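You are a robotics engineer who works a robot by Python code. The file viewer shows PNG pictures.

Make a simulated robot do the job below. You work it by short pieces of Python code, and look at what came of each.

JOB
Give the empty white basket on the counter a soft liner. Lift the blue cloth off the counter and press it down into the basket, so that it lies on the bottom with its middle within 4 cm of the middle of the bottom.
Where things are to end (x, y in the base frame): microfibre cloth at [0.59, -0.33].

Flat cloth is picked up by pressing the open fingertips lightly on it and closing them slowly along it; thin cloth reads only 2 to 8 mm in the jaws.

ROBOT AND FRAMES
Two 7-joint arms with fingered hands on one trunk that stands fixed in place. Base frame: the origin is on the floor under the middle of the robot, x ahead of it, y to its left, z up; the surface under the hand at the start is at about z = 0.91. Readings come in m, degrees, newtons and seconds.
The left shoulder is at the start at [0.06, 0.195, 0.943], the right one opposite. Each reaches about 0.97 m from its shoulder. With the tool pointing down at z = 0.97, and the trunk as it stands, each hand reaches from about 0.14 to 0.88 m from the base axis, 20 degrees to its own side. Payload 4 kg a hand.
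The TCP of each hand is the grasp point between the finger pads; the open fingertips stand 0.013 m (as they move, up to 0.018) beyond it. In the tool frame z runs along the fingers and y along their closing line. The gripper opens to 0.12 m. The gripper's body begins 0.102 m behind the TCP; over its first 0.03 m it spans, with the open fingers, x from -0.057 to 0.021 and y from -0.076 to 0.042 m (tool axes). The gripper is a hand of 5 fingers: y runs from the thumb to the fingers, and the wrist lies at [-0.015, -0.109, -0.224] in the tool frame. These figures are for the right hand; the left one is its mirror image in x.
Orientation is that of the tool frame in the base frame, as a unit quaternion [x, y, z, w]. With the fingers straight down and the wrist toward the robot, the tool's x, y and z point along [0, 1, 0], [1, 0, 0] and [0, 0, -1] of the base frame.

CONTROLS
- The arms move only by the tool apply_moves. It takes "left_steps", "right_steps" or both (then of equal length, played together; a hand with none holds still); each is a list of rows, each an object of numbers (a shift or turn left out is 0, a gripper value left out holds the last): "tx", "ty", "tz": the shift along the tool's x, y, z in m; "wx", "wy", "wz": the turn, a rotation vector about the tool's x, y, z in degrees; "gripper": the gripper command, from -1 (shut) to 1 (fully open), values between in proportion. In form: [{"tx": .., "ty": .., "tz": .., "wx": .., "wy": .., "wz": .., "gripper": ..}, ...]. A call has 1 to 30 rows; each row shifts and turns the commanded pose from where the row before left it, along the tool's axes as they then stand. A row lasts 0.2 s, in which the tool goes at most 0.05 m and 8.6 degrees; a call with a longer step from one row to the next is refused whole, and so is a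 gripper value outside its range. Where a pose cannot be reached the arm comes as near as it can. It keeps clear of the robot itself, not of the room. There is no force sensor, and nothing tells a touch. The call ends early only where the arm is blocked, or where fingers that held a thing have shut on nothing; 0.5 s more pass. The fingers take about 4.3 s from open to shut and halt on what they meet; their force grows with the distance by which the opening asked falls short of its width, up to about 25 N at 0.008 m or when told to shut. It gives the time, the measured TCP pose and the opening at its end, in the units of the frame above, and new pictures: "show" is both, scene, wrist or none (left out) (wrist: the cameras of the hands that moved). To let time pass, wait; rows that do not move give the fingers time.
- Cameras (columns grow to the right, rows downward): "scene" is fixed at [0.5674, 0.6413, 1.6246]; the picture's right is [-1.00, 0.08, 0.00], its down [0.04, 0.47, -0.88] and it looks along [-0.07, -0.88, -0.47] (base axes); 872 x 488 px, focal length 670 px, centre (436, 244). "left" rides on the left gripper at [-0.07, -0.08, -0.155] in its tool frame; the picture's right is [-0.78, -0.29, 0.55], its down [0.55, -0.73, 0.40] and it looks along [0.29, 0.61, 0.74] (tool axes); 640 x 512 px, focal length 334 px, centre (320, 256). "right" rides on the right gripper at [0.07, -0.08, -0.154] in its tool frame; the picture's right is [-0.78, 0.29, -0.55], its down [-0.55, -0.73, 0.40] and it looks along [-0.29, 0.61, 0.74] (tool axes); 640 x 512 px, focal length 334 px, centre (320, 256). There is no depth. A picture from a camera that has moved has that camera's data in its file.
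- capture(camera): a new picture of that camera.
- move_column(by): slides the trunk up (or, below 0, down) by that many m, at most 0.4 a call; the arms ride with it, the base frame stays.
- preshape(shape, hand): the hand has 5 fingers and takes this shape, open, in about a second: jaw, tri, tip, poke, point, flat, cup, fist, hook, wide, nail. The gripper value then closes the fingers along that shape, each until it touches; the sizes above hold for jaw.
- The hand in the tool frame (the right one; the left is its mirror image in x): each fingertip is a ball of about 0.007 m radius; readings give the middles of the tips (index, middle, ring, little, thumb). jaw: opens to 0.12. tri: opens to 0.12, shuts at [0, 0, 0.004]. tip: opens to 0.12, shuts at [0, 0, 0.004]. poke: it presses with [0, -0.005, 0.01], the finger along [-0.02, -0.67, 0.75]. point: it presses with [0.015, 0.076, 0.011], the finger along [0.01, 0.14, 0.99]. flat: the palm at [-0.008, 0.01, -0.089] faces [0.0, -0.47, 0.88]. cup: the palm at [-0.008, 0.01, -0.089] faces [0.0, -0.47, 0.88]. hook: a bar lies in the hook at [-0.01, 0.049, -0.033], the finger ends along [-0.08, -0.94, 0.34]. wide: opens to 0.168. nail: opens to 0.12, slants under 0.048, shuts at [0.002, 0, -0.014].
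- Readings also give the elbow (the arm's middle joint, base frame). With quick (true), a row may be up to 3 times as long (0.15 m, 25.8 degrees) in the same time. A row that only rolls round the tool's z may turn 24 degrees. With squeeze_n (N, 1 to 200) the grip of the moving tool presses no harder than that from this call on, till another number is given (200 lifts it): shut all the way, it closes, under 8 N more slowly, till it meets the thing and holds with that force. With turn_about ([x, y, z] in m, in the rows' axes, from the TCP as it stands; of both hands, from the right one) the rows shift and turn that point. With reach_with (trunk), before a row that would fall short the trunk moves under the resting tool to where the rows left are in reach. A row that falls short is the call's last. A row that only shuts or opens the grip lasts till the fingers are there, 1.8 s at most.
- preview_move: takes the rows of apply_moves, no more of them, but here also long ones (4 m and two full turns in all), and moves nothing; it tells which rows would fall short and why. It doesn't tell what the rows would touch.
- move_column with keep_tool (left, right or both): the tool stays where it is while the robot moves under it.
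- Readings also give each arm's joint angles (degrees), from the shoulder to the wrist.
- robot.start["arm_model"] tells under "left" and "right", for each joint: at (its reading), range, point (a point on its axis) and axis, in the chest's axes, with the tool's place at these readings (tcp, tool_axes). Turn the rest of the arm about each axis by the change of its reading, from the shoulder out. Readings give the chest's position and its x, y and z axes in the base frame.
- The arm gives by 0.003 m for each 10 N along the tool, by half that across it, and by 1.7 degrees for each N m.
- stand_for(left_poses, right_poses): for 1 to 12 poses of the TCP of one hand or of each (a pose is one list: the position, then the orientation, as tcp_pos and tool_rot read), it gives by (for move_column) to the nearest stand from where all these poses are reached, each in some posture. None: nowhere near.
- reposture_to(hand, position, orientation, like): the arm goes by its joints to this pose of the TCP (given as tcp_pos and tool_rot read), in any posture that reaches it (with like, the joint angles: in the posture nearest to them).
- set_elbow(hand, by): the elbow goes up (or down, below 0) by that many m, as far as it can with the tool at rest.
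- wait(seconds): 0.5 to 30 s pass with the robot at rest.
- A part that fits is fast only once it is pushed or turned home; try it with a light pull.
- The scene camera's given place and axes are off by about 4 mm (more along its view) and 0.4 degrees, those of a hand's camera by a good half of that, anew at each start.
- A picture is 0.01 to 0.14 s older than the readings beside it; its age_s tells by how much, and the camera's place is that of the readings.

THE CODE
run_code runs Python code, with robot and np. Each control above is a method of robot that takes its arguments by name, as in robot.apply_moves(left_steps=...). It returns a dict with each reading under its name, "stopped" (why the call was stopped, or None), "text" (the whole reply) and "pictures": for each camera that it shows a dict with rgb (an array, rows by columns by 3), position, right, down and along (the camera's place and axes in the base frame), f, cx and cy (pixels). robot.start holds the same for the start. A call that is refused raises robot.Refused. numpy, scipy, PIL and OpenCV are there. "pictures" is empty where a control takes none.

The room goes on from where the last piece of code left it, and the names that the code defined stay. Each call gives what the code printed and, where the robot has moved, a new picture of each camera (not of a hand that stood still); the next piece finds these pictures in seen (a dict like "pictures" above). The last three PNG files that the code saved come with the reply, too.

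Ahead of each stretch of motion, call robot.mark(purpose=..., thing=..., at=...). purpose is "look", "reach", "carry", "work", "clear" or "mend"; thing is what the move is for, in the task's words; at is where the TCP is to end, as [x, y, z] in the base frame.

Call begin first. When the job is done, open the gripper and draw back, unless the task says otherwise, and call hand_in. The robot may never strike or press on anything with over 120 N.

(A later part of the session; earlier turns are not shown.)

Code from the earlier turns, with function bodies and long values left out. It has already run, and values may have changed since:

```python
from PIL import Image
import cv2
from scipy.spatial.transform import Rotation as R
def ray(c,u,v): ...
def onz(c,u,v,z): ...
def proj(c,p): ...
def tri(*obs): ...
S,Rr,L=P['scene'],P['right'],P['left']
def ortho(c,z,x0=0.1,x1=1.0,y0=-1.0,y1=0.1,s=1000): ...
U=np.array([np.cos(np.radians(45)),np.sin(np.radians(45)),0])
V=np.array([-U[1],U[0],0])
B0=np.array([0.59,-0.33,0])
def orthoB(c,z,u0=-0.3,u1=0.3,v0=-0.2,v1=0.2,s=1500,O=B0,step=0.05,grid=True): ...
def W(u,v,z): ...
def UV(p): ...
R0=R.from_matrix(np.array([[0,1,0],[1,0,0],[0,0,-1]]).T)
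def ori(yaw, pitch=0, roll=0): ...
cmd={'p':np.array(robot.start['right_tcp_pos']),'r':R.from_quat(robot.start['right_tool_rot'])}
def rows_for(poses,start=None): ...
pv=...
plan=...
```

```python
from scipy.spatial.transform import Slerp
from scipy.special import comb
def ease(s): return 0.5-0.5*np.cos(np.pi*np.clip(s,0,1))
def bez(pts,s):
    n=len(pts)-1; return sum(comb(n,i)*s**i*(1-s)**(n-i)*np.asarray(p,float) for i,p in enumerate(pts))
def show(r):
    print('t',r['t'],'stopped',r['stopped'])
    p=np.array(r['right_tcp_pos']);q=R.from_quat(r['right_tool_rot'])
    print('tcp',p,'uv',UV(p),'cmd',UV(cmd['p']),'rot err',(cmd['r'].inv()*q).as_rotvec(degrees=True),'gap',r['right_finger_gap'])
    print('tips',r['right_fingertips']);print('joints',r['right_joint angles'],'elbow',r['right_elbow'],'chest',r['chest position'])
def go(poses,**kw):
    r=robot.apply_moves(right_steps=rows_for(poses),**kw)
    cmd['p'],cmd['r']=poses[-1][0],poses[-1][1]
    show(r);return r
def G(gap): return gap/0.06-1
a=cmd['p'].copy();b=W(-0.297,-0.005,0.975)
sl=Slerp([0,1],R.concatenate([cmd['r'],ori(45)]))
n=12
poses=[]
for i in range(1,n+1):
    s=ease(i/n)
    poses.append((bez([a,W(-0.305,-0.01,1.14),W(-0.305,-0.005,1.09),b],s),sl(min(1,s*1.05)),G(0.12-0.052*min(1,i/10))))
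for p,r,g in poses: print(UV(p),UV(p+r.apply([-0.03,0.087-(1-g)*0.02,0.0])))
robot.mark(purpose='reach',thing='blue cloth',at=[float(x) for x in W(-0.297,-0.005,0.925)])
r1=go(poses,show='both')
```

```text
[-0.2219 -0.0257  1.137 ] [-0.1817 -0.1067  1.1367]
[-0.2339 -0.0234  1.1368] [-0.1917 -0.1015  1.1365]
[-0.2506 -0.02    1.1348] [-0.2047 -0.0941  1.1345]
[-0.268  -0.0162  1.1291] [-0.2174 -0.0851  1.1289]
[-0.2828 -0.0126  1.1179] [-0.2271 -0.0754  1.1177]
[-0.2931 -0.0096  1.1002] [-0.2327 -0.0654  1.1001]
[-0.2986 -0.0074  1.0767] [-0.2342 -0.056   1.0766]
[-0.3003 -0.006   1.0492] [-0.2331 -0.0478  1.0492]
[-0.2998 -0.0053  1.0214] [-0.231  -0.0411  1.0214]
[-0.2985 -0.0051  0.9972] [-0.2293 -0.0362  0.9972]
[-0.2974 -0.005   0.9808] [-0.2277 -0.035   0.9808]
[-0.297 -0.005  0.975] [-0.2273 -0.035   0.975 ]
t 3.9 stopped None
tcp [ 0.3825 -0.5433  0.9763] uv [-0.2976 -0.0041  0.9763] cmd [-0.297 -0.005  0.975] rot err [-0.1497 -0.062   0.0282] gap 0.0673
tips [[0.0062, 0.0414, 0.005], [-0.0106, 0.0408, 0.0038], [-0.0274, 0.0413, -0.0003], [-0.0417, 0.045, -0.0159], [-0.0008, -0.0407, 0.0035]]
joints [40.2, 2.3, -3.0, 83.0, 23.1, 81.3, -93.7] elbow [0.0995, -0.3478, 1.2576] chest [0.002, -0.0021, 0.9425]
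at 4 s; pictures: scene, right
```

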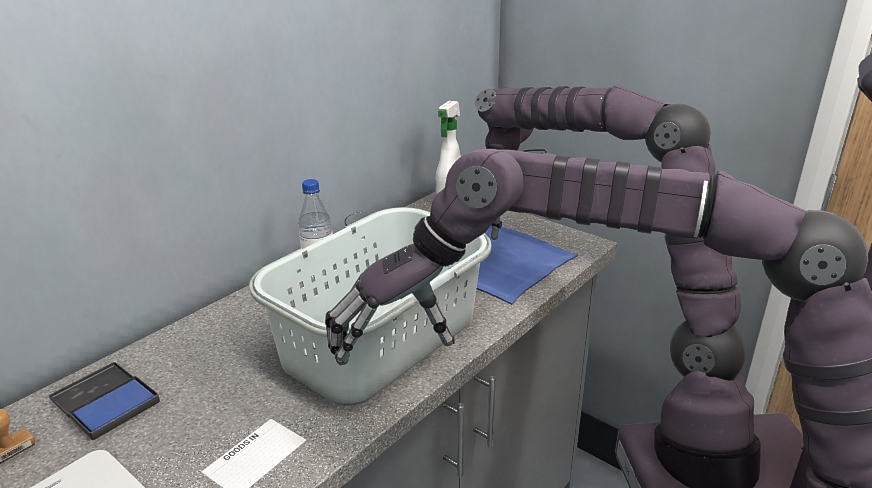

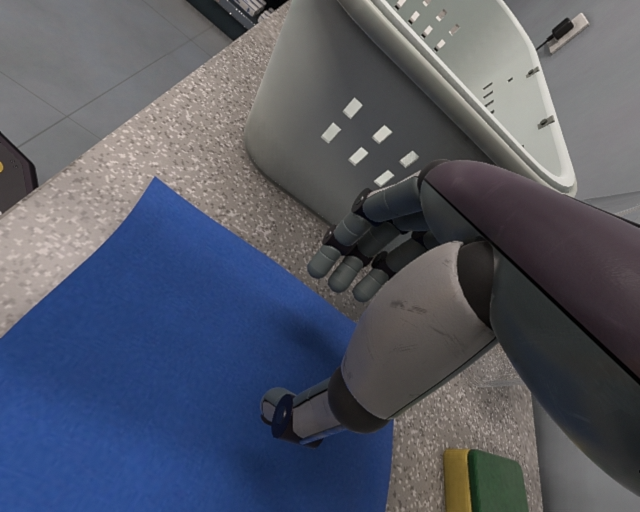

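```python
R1=seen['right']
print(tri((Rr,5,462.5),(R1,155,176.5)))
print('hinges',tri((R1,533,72),(Rr,247.5,65.5)),tri((R1,545,123),(Rr,282,157)))
def hp(im):
    g=cv2.cvtColor(im,cv2.COLOR_RGB2GRAY).astype(np.float32);return cv2.GaussianBlur(g,(0,0),1.5)-cv2.GaussianBlur(g,(0,0),8)
for reg in [(-0.225,-0.175,0.04,0.11),(-0.225,-0.18,-0.02,0.04),(-0.27,-0.22,-0.19,-0.135)]:
  for z in [0.90,0.905,0.91,0.915,0.92]:
    u0,u1,v0,v1=reg;m=0.012
    A=hp(orthoB(Rr,z,u0,u1,v0,v1,2000,grid=False));Bm=hp(orthoB(R1,z,u0-m,u1+m,v0-m,v1+m,2000,grid=False))
    res=cv2.matchTemplate(Bm,A,cv2.TM_CCOEFF_NORMED);_,mx,_,loc=cv2.minMaxLoc(res)
    print(reg,z,round(mx,2),'dv,du mm',-(loc[0]-24)/2,-(loc[1]-24)/2)
Image.fromarray(np.hstack([orthoB(c,0.912,u0=-0.55,u1=-0.1,v0=-0.25) for c in (Rr,R1)])).save('c.png')
```

```text
(array([ 0.3447, -0.4047,  0.9157]), [array([ 0.5, -0.2]), array([-0.4, -0.2])])
hinges (array([ 0.7159, -0.3638,  1.0703]), [array([-0.2, -0.1]), array([0.3, 0.1])]) (array([ 0.6346, -0.4446,  1.0696]), [array([-0.2, -0.1]), array([0.2, 0. ])])
(-0.225, -0.175, 0.04, 0.11) 0.9 0.85 dv,du mm 0.0 8.0
(-0.225, -0.175, 0.04, 0.11) 0.905 0.89 dv,du mm 0.0 4.0
(-0.225, -0.175, 0.04, 0.11) 0.91 0.92 dv,du mm -0.5 0.5
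(-0.225, -0.175, 0.04, 0.11) 0.915 0.9 dv,du mm -0.5 -3.5
(-0.225, -0.175, 0.04, 0.11) 0.92 0.88 dv,du mm -1.0 -7.0
(-0.225, -0.18, -0.02, 0.04) 0.9 0.85 dv,du mm -1.5 7.5
(-0.225, -0.18, -0.02, 0.04) 0.905 0.87 dv,du mm -1.0 4.0
(-0.225, -0.18, -0.02, 0.04) 0.91 0.83 dv,du mm -1.0 0.5
(-0.225, -0.18, -0.02, 0.04) 0.915 0.82 dv,du mm -0.5 -3.5
(-0.225, -0.18, -0.02, 0.04) 0.92 0.75 dv,du mm 0.0 -7.0
(-0.27, -0.22, -0.19, -0.135) 0.9 0.17 dv,du mm -7.0 6.0
(-0.27, -0.22, -0.19, -0.135) 0.905 0.19 dv,du mm -4.5 3.0
(-0.27, -0.22, -0.19, -0.135) 0.91 0.23 dv,du mm -2.5 -0.5
(-0.27, -0.22, -0.19, -0.135) 0.915 0.25 dv,du mm -0.5 -3.5
(-0.27, -0.22, -0.19, -0.135) 0.92 0.27 dv,du mm 2.0 -6.5
at 4 s; pictures: c.png
```

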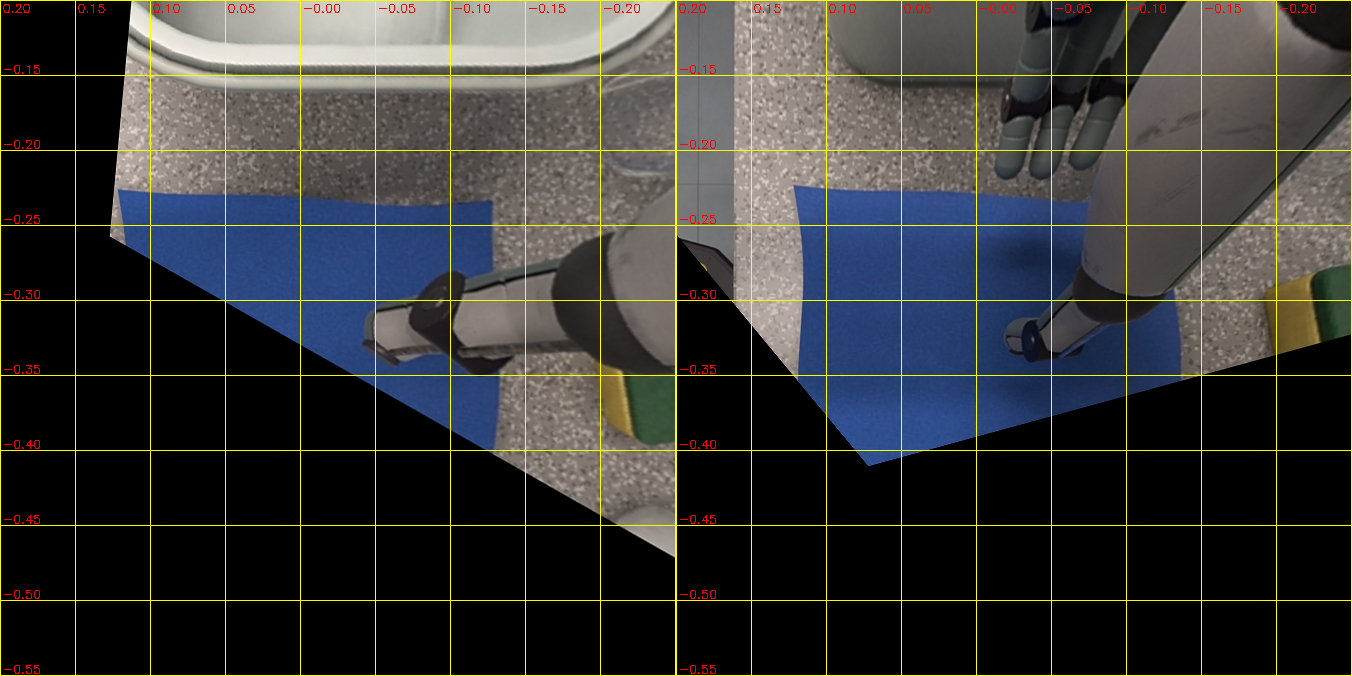

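```python
poses=[(W(-0.296,-0.005,z),ori(45,-0.7*min(1,(i+1)/3)),None) for i,z in enumerate([0.967,0.952,0.939,0.930,0.925,0.9222])]
r2=go(poses,show='wrist')
```

```text
t 5.4 stopped None
tcp [ 0.3822 -0.5412  0.9255] uv [-0.2963 -0.0024  0.9255] cmd [-0.296  -0.005   0.9222] rot err [ 0.2691 -0.4417  0.0255] gap 0.0674
tips [[0.0062, 0.0414, 0.005], [-0.0106, 0.0408, 0.0038], [-0.0274, 0.0413, -0.0003], [-0.0417, 0.045, -0.0159], [-0.0008, -0.0407, 0.0035]]
joints [41.1, 4.1, -4.1, 88.6, 24.6, 75.1, -98.9] elbow [0.1049, -0.3564, 1.2523] chest [0.002, -0.002, 0.9425]
at 5 s; pictures: scene, right
```

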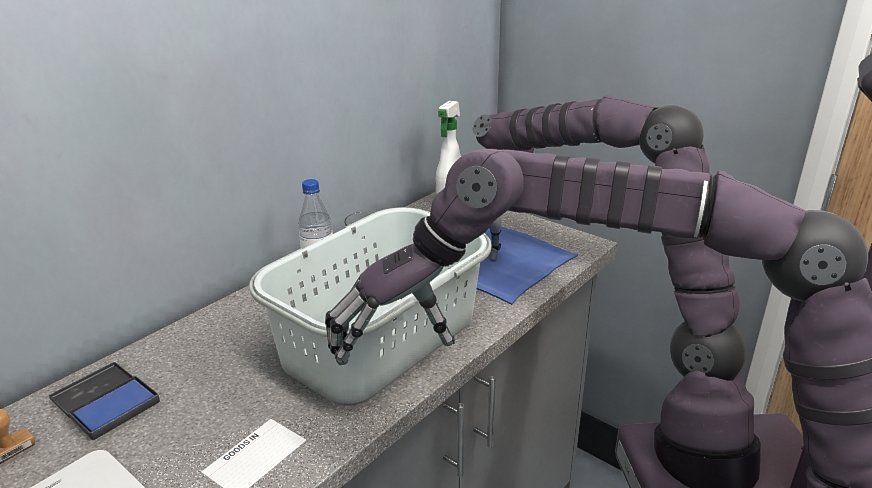

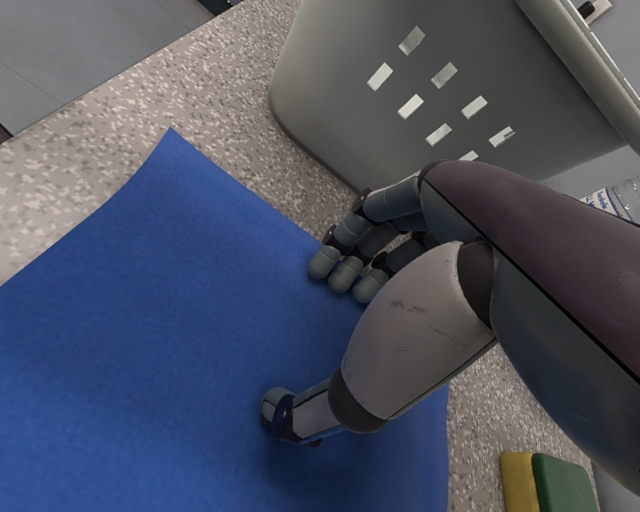

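```python
robot.mark(purpose='reach',thing='blue cloth',at=[float(x) for x in W(-0.296,-0.005,0.924)])
gs=np.linspace(G(0.068),-1,9)[1:]
r3=go([(cmd['p'],cmd['r'],g) for g in gs],show='wrist')
```

```text
t 8.6 stopped None
tcp [ 0.3823 -0.5407  0.9258] uv [-0.2959 -0.0021  0.9258] cmd [-0.296  -0.005   0.9222] rot err [-0.2783  0.033   0.0284] gap 0.0086
tips [[0.0059, 0.0131, 0.0036], [-0.0098, 0.0125, 0.0042], [-0.0269, 0.0085, 0.0007], [-0.0426, 0.0109, -0.0153], [0.0019, -0.0031, 0.0016]]
joints [41.3, 4.4, -4.2, 88.1, 25.1, 75.7, -99.0] elbow [0.107, -0.3552, 1.252] chest [0.0019, -0.0019, 0.9425]
at 9 s; pictures: scene, right
```

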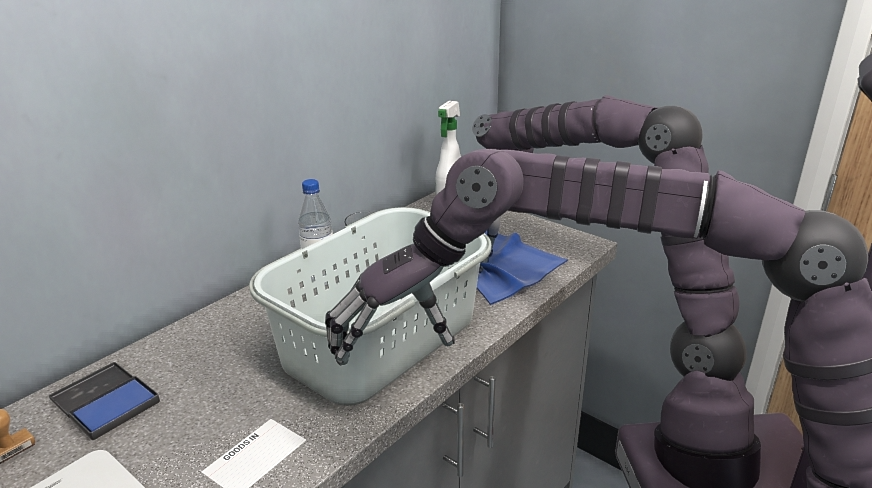

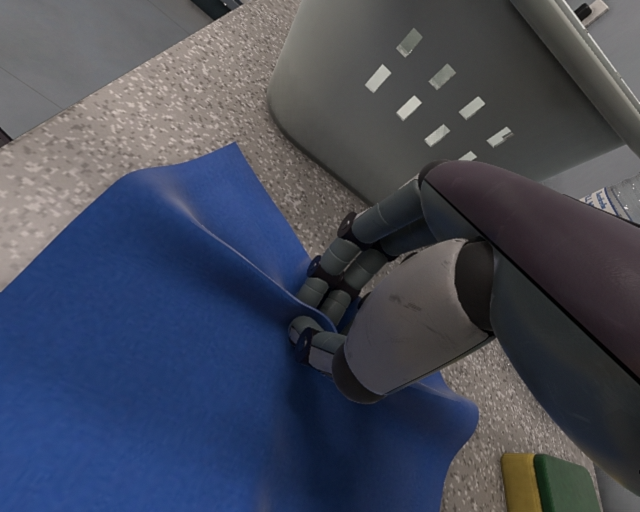

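```python
a=cmd['p'].copy();b=W(-0.28,-0.005,1.31);oc=ori(42,-22,-14)
sl=Slerp([0,1],R.concatenate([cmd['r'],oc]))
n=18
poses=[]
for i in range(1,n+1):
    s=ease(i/n)
    poses.append((bez([a,W(-0.30,-0.005,1.05),W(-0.33,-0.005,1.2),b],s),sl(ease((i/n-0.25)/0.7)),None))
pv=robot.preview_move(right_steps=rows_for(poses));print(pv['text'])
if 'every row is in reach' in pv['text']:
    robot.mark(purpose='carry',thing='blue cloth',at=[float(x) for x in W(0.06,-0.005,0.935)])
    r4=go(poses,show='both')
```

```text
every row is in reach
right fingertips at the last pose, as now bent (base frame): [[0.4, -0.517, 1.312], [0.409, -0.53, 1.315], [0.414, -0.546, 1.321], [0.418, -0.557, 1.339], [0.39, -0.53, 1.31]]
t 13.0 stopped None
tcp [ 0.3918 -0.5307  1.3122] uv [-0.2821 -0.0018  1.3122] cmd [-0.28  -0.005  1.31 ] rot err [ 0.0097 -0.3554  0.0098] gap 0.0027
tips [[0.0075, 0.0134, 0.0063], [-0.0122, 0.0102, 0.005], [-0.027, 0.0034, -0.0005], [-0.0422, 0.0065, -0.0151], [0.002, -0.0016, 0.0016]]
joints [41.3, 9.8, -3.4, 18.0, 48.7, 110.6, -63.1] elbow [0.1303, -0.3749, 1.2386] chest [0.0019, -0.0021, 0.9425]
at 13 s; pictures: scene, right
```

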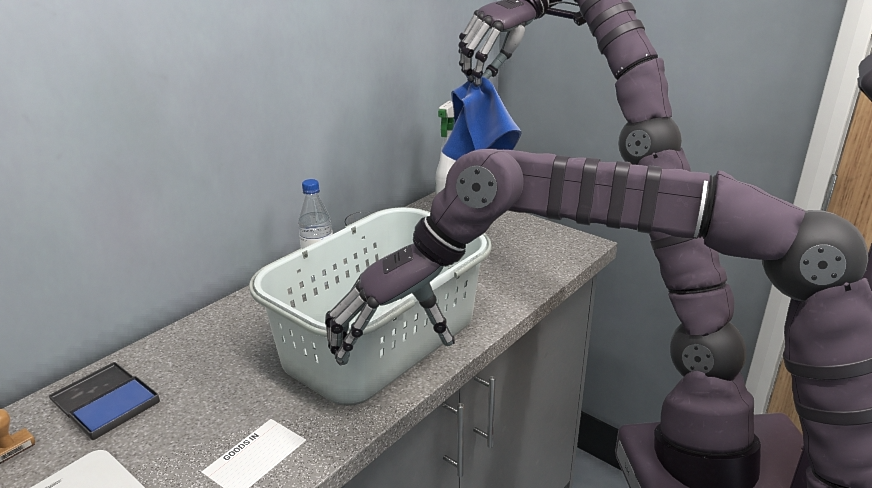

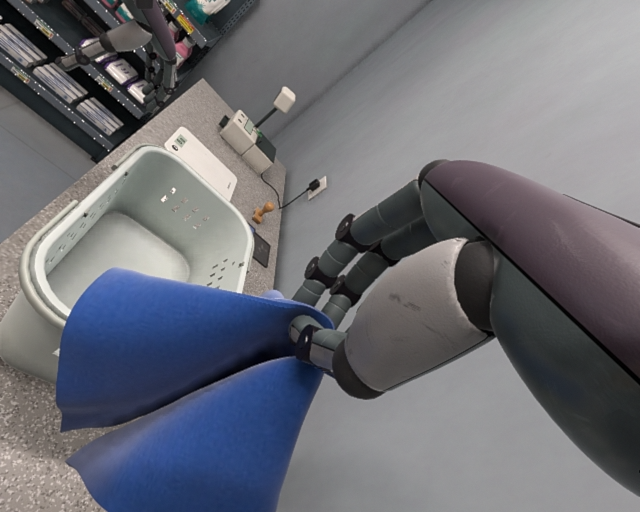

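```python
S4=seen['scene'];R4=seen['right']
Image.fromarray(S4['rgb'][0:260,380:600]).resize((880,1040),Image.LANCZOS).save('a.png')
Image.fromarray(R4['rgb']).resize((1280,1024),Image.LANCZOS).save('b.png')
for px in [(66,462),(62,431),(110,269)]:
    o,d=ray(R4,*px)
    print(px)
    for t in [0.15,0.2,0.25,0.3,0.35]:
        p=o+t*d;print('  ',UV(p),round(np.linalg.norm(p-r4['right_tcp_pos']),3),proj(S4,p))
```

```text
(66, 462)
   [-0.3548  0.0665  1.269 ] 0.109 [535.7454 105.7642]
   [-0.3395  0.0523  1.2235] 0.119 [523.0209 130.23  ]
   [-0.3243  0.0382  1.178 ] 0.146 [510.6887 153.9415]
   [-0.3091  0.0241  1.1325] 0.184 [498.731 176.933]
   [-0.2938  0.01    1.087 ] 0.226 [487.1308 199.237 ]
(62, 431)
   [-0.3473  0.0724  1.2699] 0.107 [536.3023 106.7673]
   [-0.3296  0.0602  1.2248] 0.117 [523.6315 131.7842]
   [-0.3119  0.0481  1.1796] 0.145 [511.2959 156.1391]
   [-0.2942  0.0359  1.1345] 0.182 [499.2825 179.8579]
   [-0.2765  0.0238  1.0893] 0.224 [487.5788 202.9653]
(110, 269)
   [-0.3014  0.0921  1.294 ] 0.098 [532.3262 101.2179]
   [-0.2683  0.0865  1.2569] 0.105 [517.5422 125.9193]
   [-0.2353  0.0809  1.2198] 0.133 [502.7231 150.6792]
   [-0.2023  0.0753  1.1827] 0.171 [487.8688 175.498 ]
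   [-0.1693  0.0697  1.1455] 0.214 [472.9792 200.3758]
at 13 s; pictures: a.png, b.png
```

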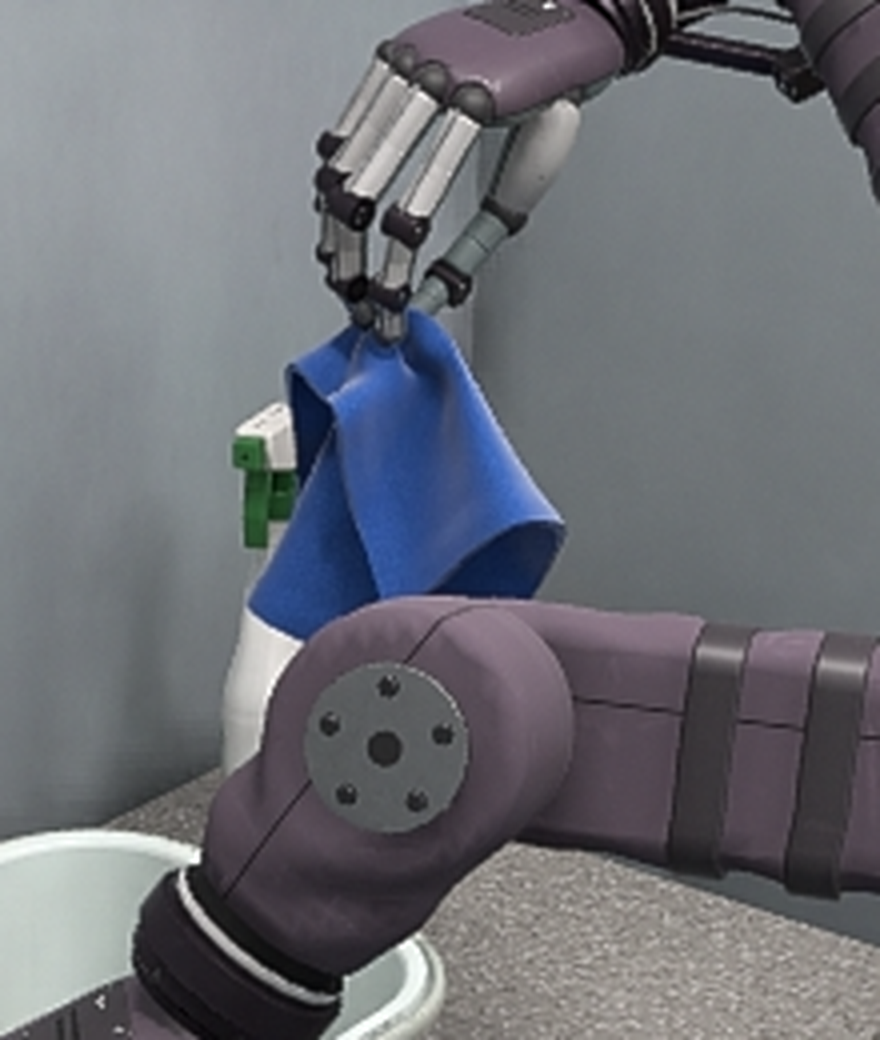

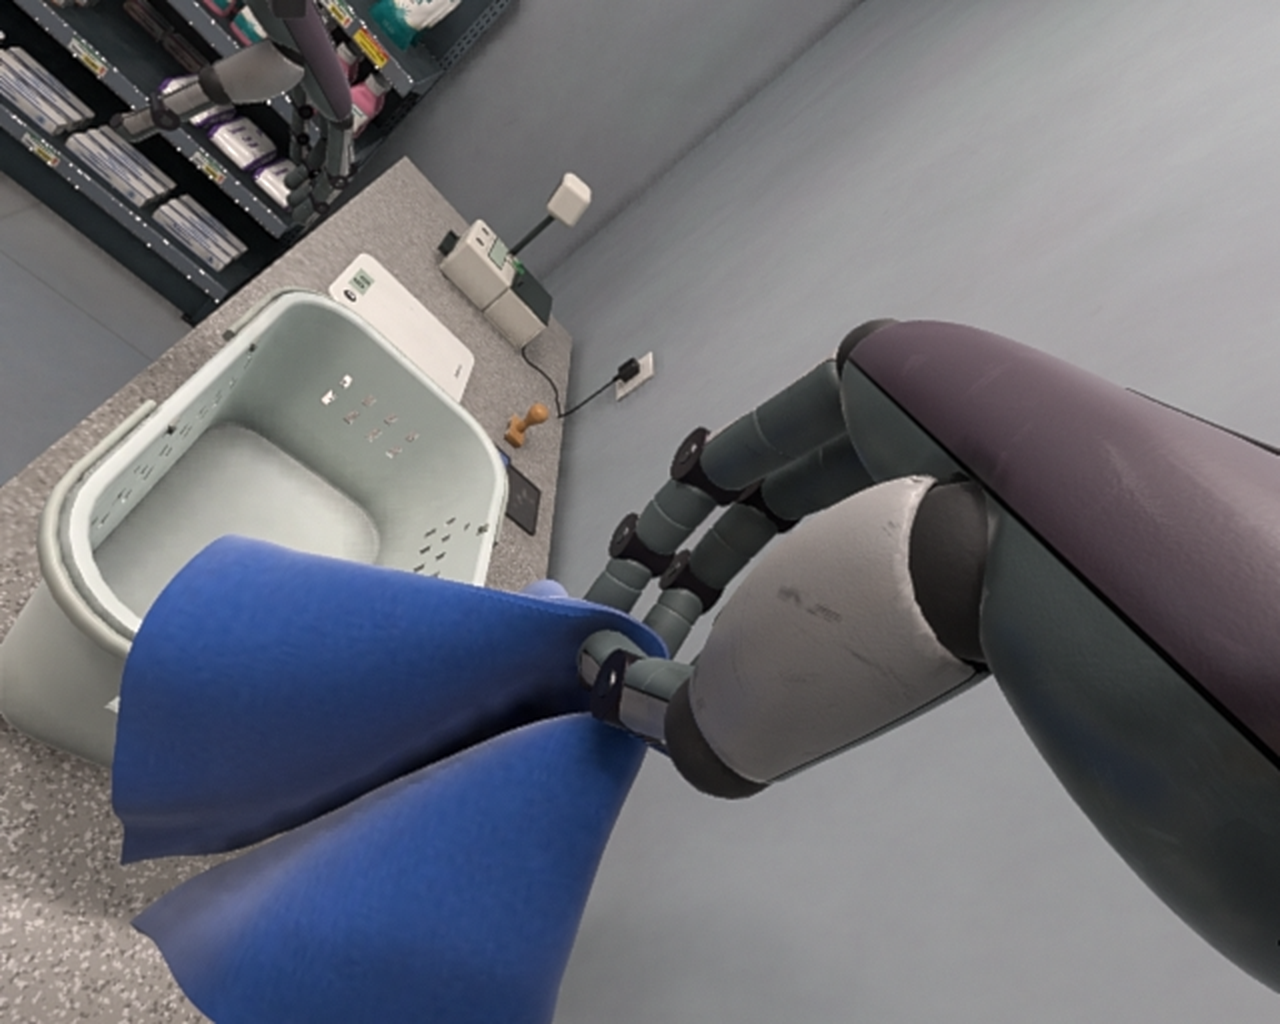

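```python
a=cmd['p'].copy();b=W(-0.10,-0.003,1.155);oc=ori(45,-12,-4)
sl=Slerp([0,1],R.concatenate([cmd['r'],oc]))
n=16
poses=[]
for i in range(1,n+1):
    s=ease(i/n)
    poses.append((bez([a,W(-0.22,-0.003,1.35),W(-0.06,-0.003,1.37),W(-0.085,-0.003,1.27),b],s),sl(ease((s-0.5)/0.5)),None))
for p,r,g in poses: print(UV(p))
pv=robot.preview_move(right_steps=rows_for(poses));print(pv['text'])
if 'every row is in reach' in pv['text']:
    r5=go(poses,show='both')
    Image.fromarray(robot.capture(camera='left')['pictures']['left']['rgb']).save('l.png')
```

```text
[-0.2776 -0.0049  1.3115]
[-0.2701 -0.0047  1.3159]
[-0.2562 -0.0044  1.3224]
[-0.2353 -0.0041  1.3297]
[-0.2084 -0.0037  1.3357]
[-0.1779 -0.0035  1.3381]
[-0.1479 -0.0033  1.3343]
[-0.1225 -0.0031  1.3228]
[-0.1044 -0.0031  1.3036]
[-0.0943 -0.003   1.2779]
[-0.0911 -0.003   1.2487]
[-0.0922 -0.003   1.2192]
[-0.095  -0.003   1.1929]
[-0.0977 -0.003   1.1724]
[-0.0994 -0.003   1.1594]
[-0.1   -0.003  1.155]
every row is in reach
right fingertips at the last pose, as now bent (base frame): [[0.524, -0.387, 1.153], [0.535, -0.403, 1.155], [0.541, -0.418, 1.16], [0.55, -0.428, 1.176], [0.517, -0.402, 1.155]]
t 18.3 stopped None
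tcp [ 0.5209 -0.4032  1.1579] uv [-0.1006 -0.0029  1.1579] cmd [-0.1   -0.003  1.155] rot err [-0.3831 -0.0936  0.071 ] gap 0.0023
tips [[0.0075, 0.0134, 0.0063], [-0.0122, 0.0102, 0.005], [-0.027, 0.0034, -0.0005], [-0.0422, 0.0065, -0.0151], [0.002, -0.0016, 0.0016]]
joints [17.7, 2.6, 3.2, 65.3, 22.5, 80.3, -64.8] elbow [0.1119, -0.3268, 1.2654] chest [0.0022, -0.0018, 0.9426]
at 18 s; pictures: scene, right, l.png
```

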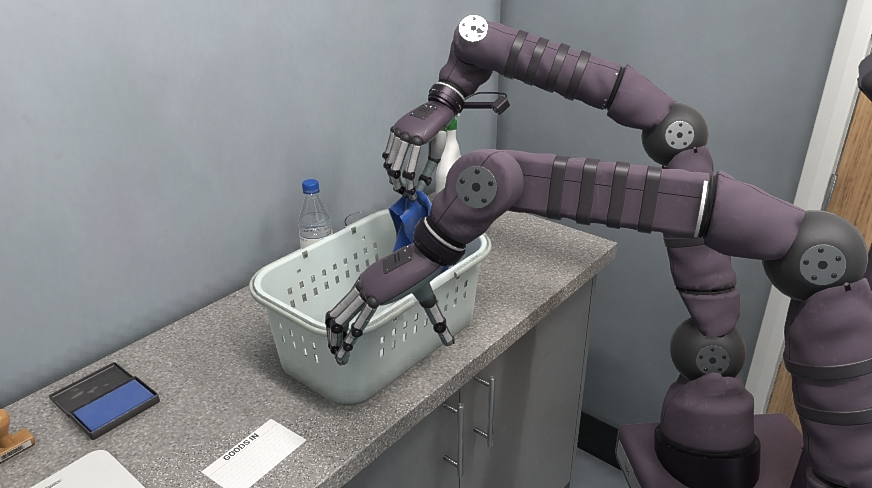

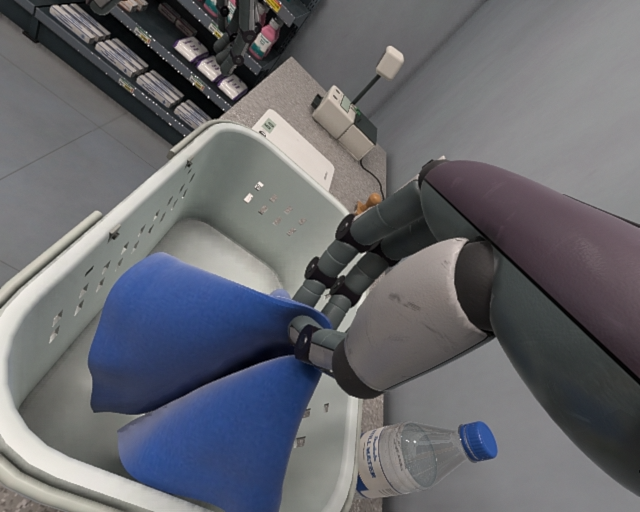

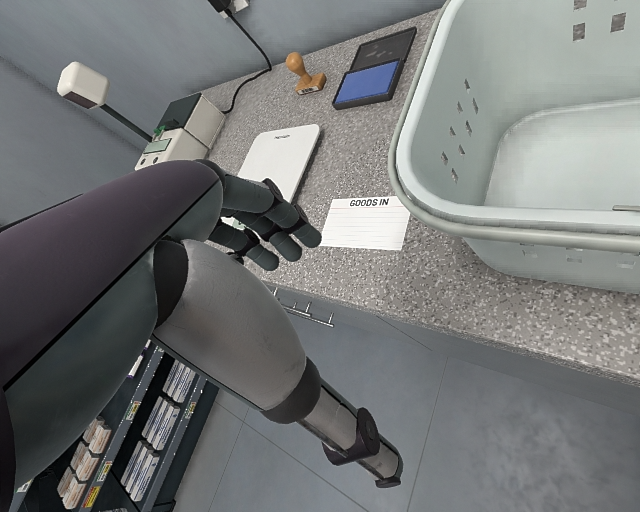

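```python
R5=seen['right']
a=cmd['p'].copy();b=W(0.07,-0.004,0.972);oc=ori(45,0,3)
sl=Slerp([0,1],R.concatenate([cmd['r'],oc]))
n=15
poses=[]
for i in range(1,n+1):
    s=ease(i/n)
    poses.append((bez([a,W(-0.10,-0.003,1.07),W(0.02,-0.004,1.055),b],s),sl(s),None))
for p,r,g in poses: print(UV(p),'cam',UV(p+r.apply([0.07,-0.08,-0.154])))
pv=robot.preview_move(right_steps=rows_for(poses));print(pv['text'])
if 'every row is in reach' in pv['text']:
    r6=go(poses,show='both')
    L6=robot.capture(camera='left')['pictures']['left'];Image.fromarray(L6['rgb']).save('l.png')
```

```text
[-0.1    -0.003   1.1522] cam [-0.2089  0.0774  1.2815]
[-0.0993 -0.003   1.1444] cam [-0.2074  0.0768  1.2746]
[-0.0969 -0.003   1.1324] cam [-0.2036  0.0759  1.2644]
[-0.091  -0.0031  1.1179] cam [-0.1958  0.0746  1.2521]
[-0.0805 -0.0032  1.1022] cam [-0.1829  0.073   1.239 ]
[-0.0649 -0.0033  1.0863] cam [-0.1647  0.0712  1.226 ]
[-0.0449 -0.0034  1.0705] cam [-0.1418  0.0692  1.2132]
[-0.0222 -0.0036  1.055 ] cam [-0.116   0.067   1.2007]
[ 0.0009 -0.0037  1.0394] cam [-0.0898  0.0649  1.1879]
[ 0.0223 -0.0038  1.0237] cam [-0.0655  0.063   1.1748]
[ 0.0403 -0.0039  1.0082] cam [-0.0449  0.0612  1.1615]
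[ 0.0539 -0.004   0.994 ] cam [-0.0291  0.0598  1.1491]
[ 0.0631 -0.004   0.9824] cam [-0.0182  0.0587  1.1388]
[ 0.0683 -0.004   0.9747] cam [-0.012   0.0581  1.1319]
[ 0.07  -0.004  0.972] cam [-0.01    0.0578  1.1295]
every row is in reach
right fingertips at the last pose, as now bent (base frame): [[0.644, -0.269, 0.968], [0.656, -0.284, 0.969], [0.662, -0.299, 0.973], [0.675, -0.308, 0.987], [0.637, -0.283, 0.972]]
t 22.1 stopped None
tcp [ 0.6401 -0.2844  0.9746] uv [ 0.0677 -0.0032  0.9746] cmd [ 0.07  -0.004  0.972] rot err [-0.1357 -0.3383 -0.0812] gap 0.0027
tips [[0.0075, 0.0134, 0.0063], [-0.0121, 0.0106, 0.0034], [-0.027, 0.0034, -0.0005], [-0.0418, 0.0065, -0.0148], [0.0016, -0.0029, 0.0017]]
joints [6.6, 21.8, 6.4, 74.2, 7.8, 60.5, -52.1] elbow [0.2237, -0.3154, 1.2321] chest [0.0018, -0.0011, 0.9425]
at 22 s; pictures: scene, right, l.png
```

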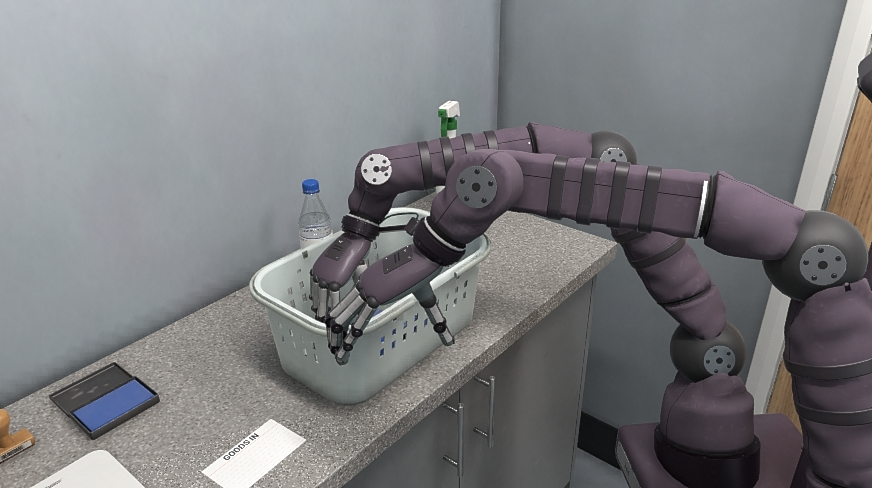

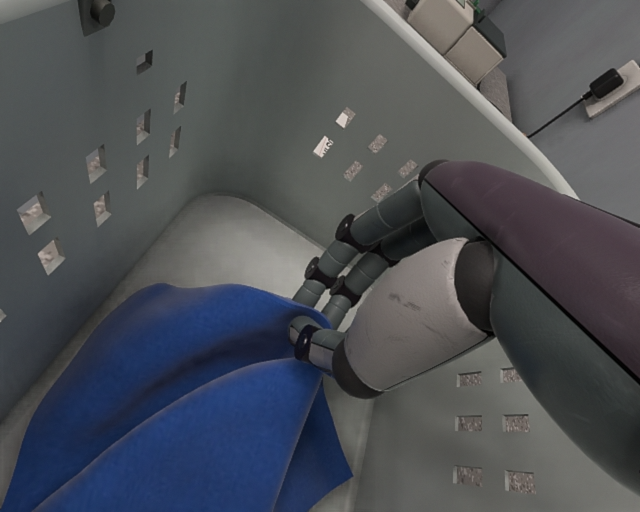

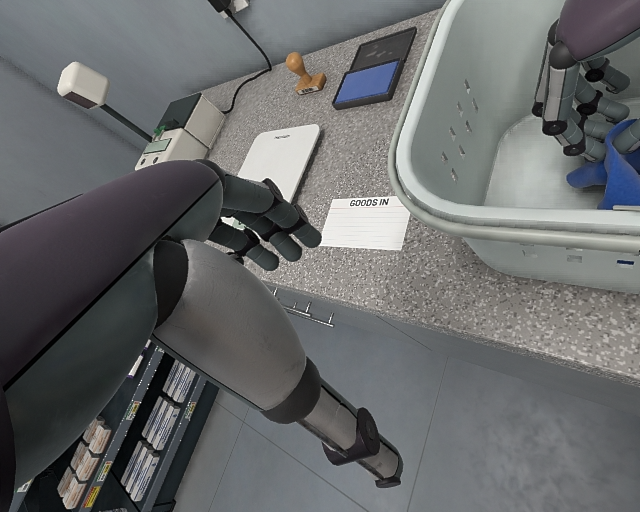

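```python
R6=seen['right']
Image.fromarray(np.hstack([orthoB(c,0.922,u0=-0.22,u1=0.22,v0=-0.15,v1=0.15,s=2000) for c in (R5,R6,L6)])).save('a.png')
Image.fromarray(np.clip(R6['rgb']*1.5,0,255).astype(np.uint8)).resize((1280,1024),Image.LANCZOS).save('b.png')
```

```text
at 22 s; pictures: a.png, b.png
```

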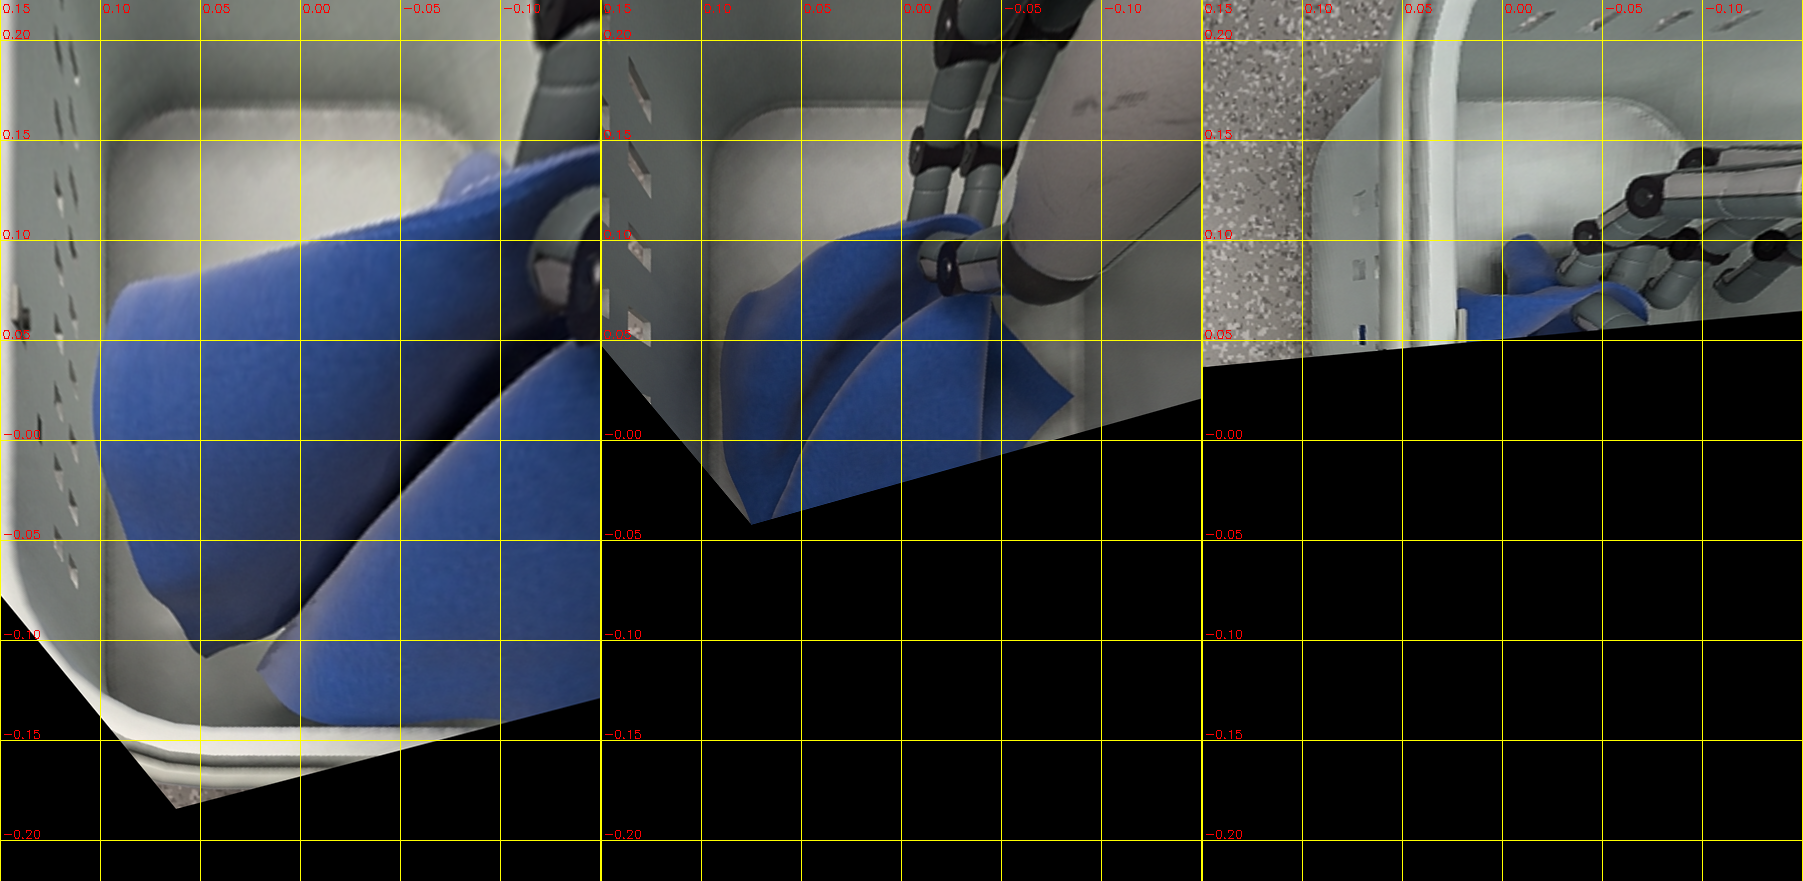

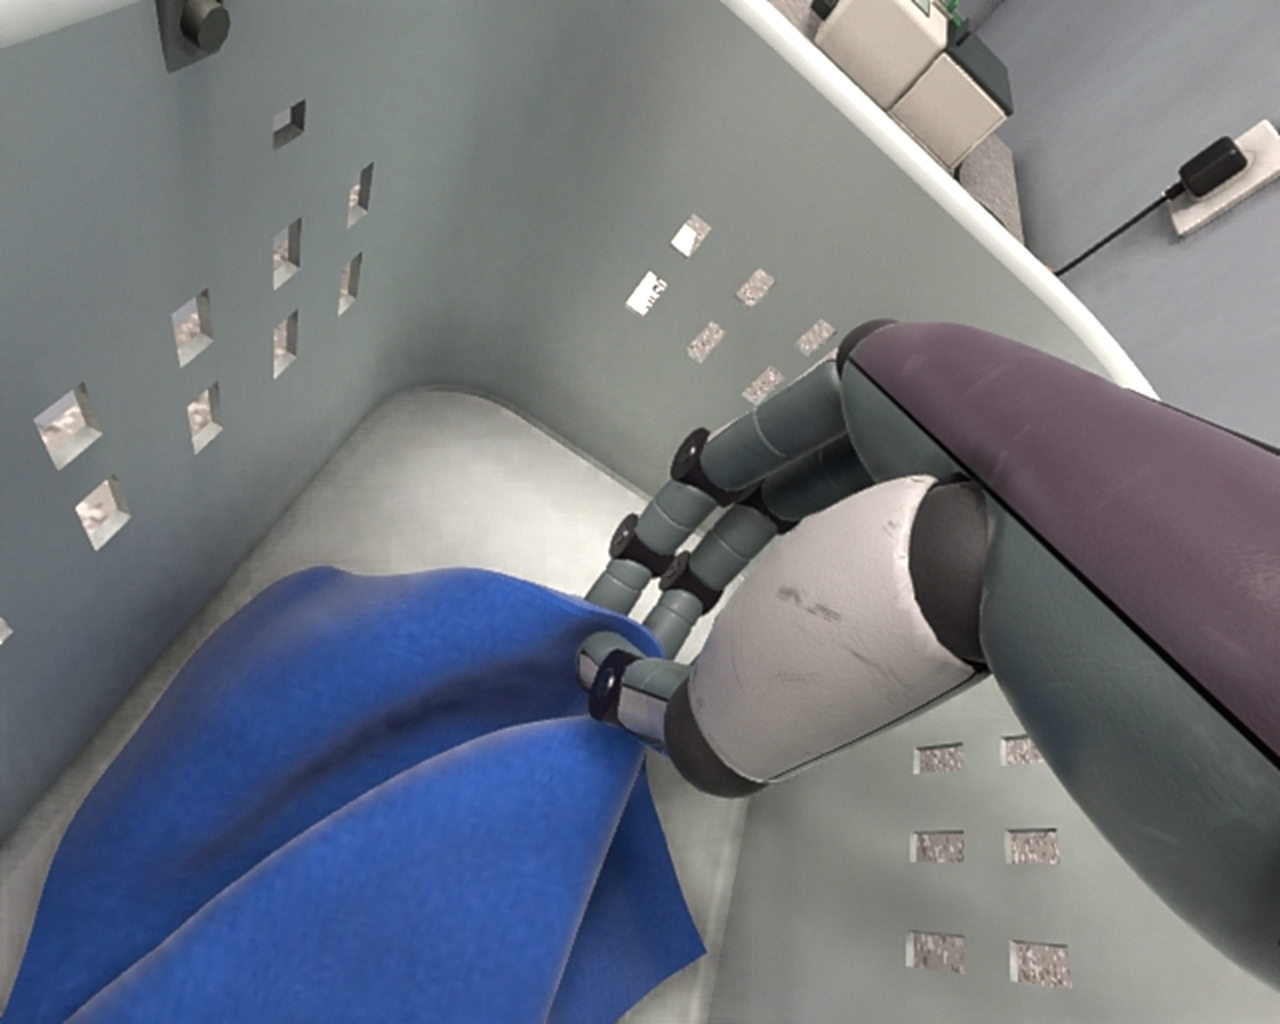

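```python
a=cmd['p'].copy();b=W(0.08,-0.004,0.930)
robot.mark(purpose='work',thing='blue cloth',at=[float(x) for x in b])
poses=[(a+(b-a)*s,cmd['r'],None) for s in [0.12,0.38,0.64,0.83,0.94,1]]
r7=go(poses,show='both')
L7=robot.capture(camera='left')['pictures']['left'];Image.fromarray(L7['rgb']).save('l.png')
```

```text
t 23.6 stopped None
tcp [ 0.6463 -0.2777  0.9354] uv [ 0.0768 -0.0028  0.9354] cmd [ 0.08  -0.004  0.93 ] rot err [0.1388 0.0416 0.1816] gap 0.0025
tips [[0.0075, 0.0134, 0.0063], [-0.0122, 0.0089, 0.0036], [-0.027, 0.0034, -0.0005], [-0.0418, 0.0065, -0.0148], [0.0016, -0.0029, 0.0017]]
joints [7.4, 23.9, 6.3, 77.2, 8.5, 56.0, -53.8] elbow [0.2365, -0.3166, 1.2248] chest [0.0015, -0.0011, 0.9426]
at 24 s; pictures: scene, right, l.png
```

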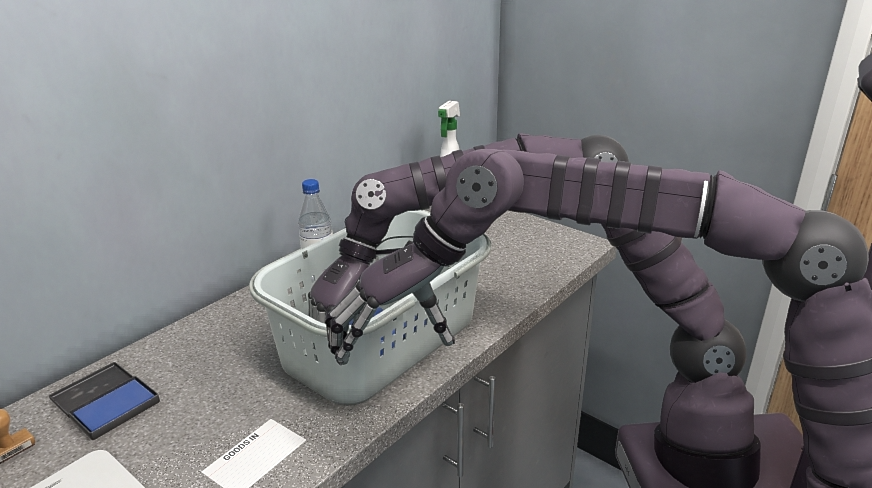

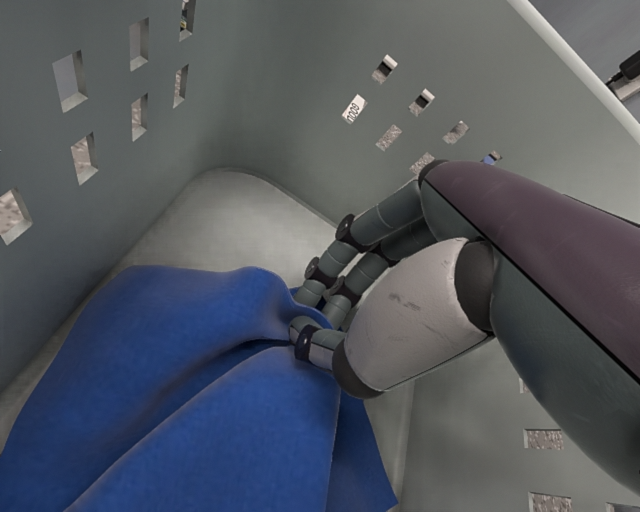

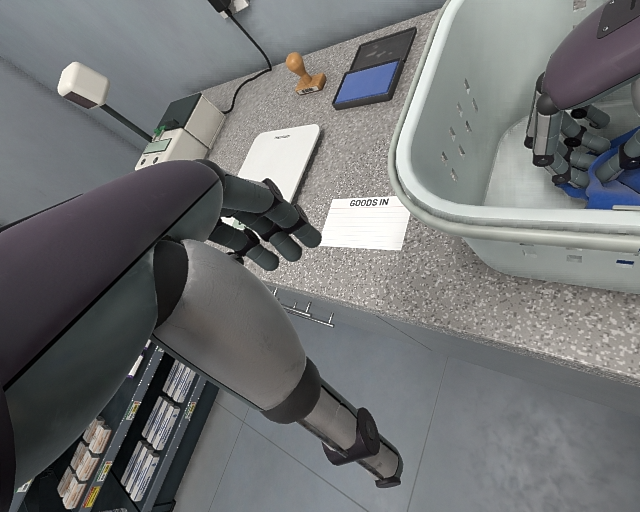

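```python
robot.mark(purpose='work',thing='blue cloth',at=[float(x) for x in W(-0.02,-0.004,0.94)])
a=cmd['p'].copy();b=W(0.09,-0.004,0.9305)
poses=[(a+(b-a)*(i/10),cmd['r'],G(0.06*i/10)) for i in range(1,11)]
poses.append((b,cmd['r'],G(0.06)))
c=W(-0.03,-0.004,1.03);oc=ori(45,10,3)
sl=Slerp([0,1],R.concatenate([cmd['r'],oc]))
n=10
for i in range(1,n+1):
    s=ease(i/n)
    poses.append((bez([b,W(0.09,-0.004,1.02),W(0.04,-0.004,1.045),c],s),sl(s),None))
for p,r,g in poses[10:]: print(UV(p),'cam',UV(p+r.apply([0.07,-0.08,-0.154])))
pv=robot.preview_move(right_steps=rows_for(poses));print(pv['text'])
if 'every row is in reach' in pv['text']:
    r8=go(poses,show='both')
    L8=robot.capture(camera='left')['pictures']['left'];R8=r8['pictures']['right']
    Image.fromarray(np.hstack([orthoB(c,0.922,u0=-0.22,u1=0.22,v0=-0.15,v1=0.15,s=2000) for c in (R8,L8)])).save('a.png')
```

```text
[ 0.09   -0.004   0.9305] cam [0.01   0.0578 1.088 ]
[ 0.0899 -0.004   0.937 ] cam [0.0106 0.0578 1.0947]
[ 0.0887 -0.004   0.9544] cam [0.0113 0.0578 1.1132]
[ 0.0839 -0.004   0.9778] cam [0.0096 0.0578 1.1381]
[ 0.0733 -0.004   1.0012] cam [0.003  0.0578 1.1632]
[ 0.0562 -0.004   1.0194] cam [-0.0097  0.0578  1.1833]
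[ 0.0342 -0.004   1.0302] cam [-0.0274  0.0578  1.1958]
[ 0.0105 -0.004   1.034 ] cam [-0.047   0.0578  1.201 ]
[-0.0105 -0.004   1.0332] cam [-0.0648  0.0578  1.2013]
[-0.0249 -0.004   1.031 ] cam [-0.0771  0.0578  1.1998]
[-0.03  -0.004  1.03 ] cam [-0.0814  0.0578  1.199 ]
every row is in reach
right fingertips at the last pose, as now bent (base frame): [[0.572, -0.34, 1.024], [0.583, -0.356, 1.026], [0.591, -0.37, 1.03], [0.605, -0.378, 1.043], [0.565, -0.355, 1.03]]
t 28.3 stopped None
tcp [ 0.5705 -0.3538  1.0327] uv [-0.0306 -0.003   1.0327] cmd [-0.03  -0.004  1.03 ] rot err [-0.0091 -0.1729  0.001 ] gap 0.0602
tips [[0.0065, 0.0371, 0.0052], [-0.0115, 0.0374, 0.005], [-0.0273, 0.0376, 0.0002], [-0.0417, 0.0399, -0.015], [-0.0002, -0.0378, 0.0044]]
joints [6.8, 15.8, 3.9, 70.6, 1.2, 76.5, -50.3] elbow [0.1919, -0.3203, 1.2471] chest [0.0017, -0.0012, 0.9425]
at 28 s; pictures: scene, right, a.png
```

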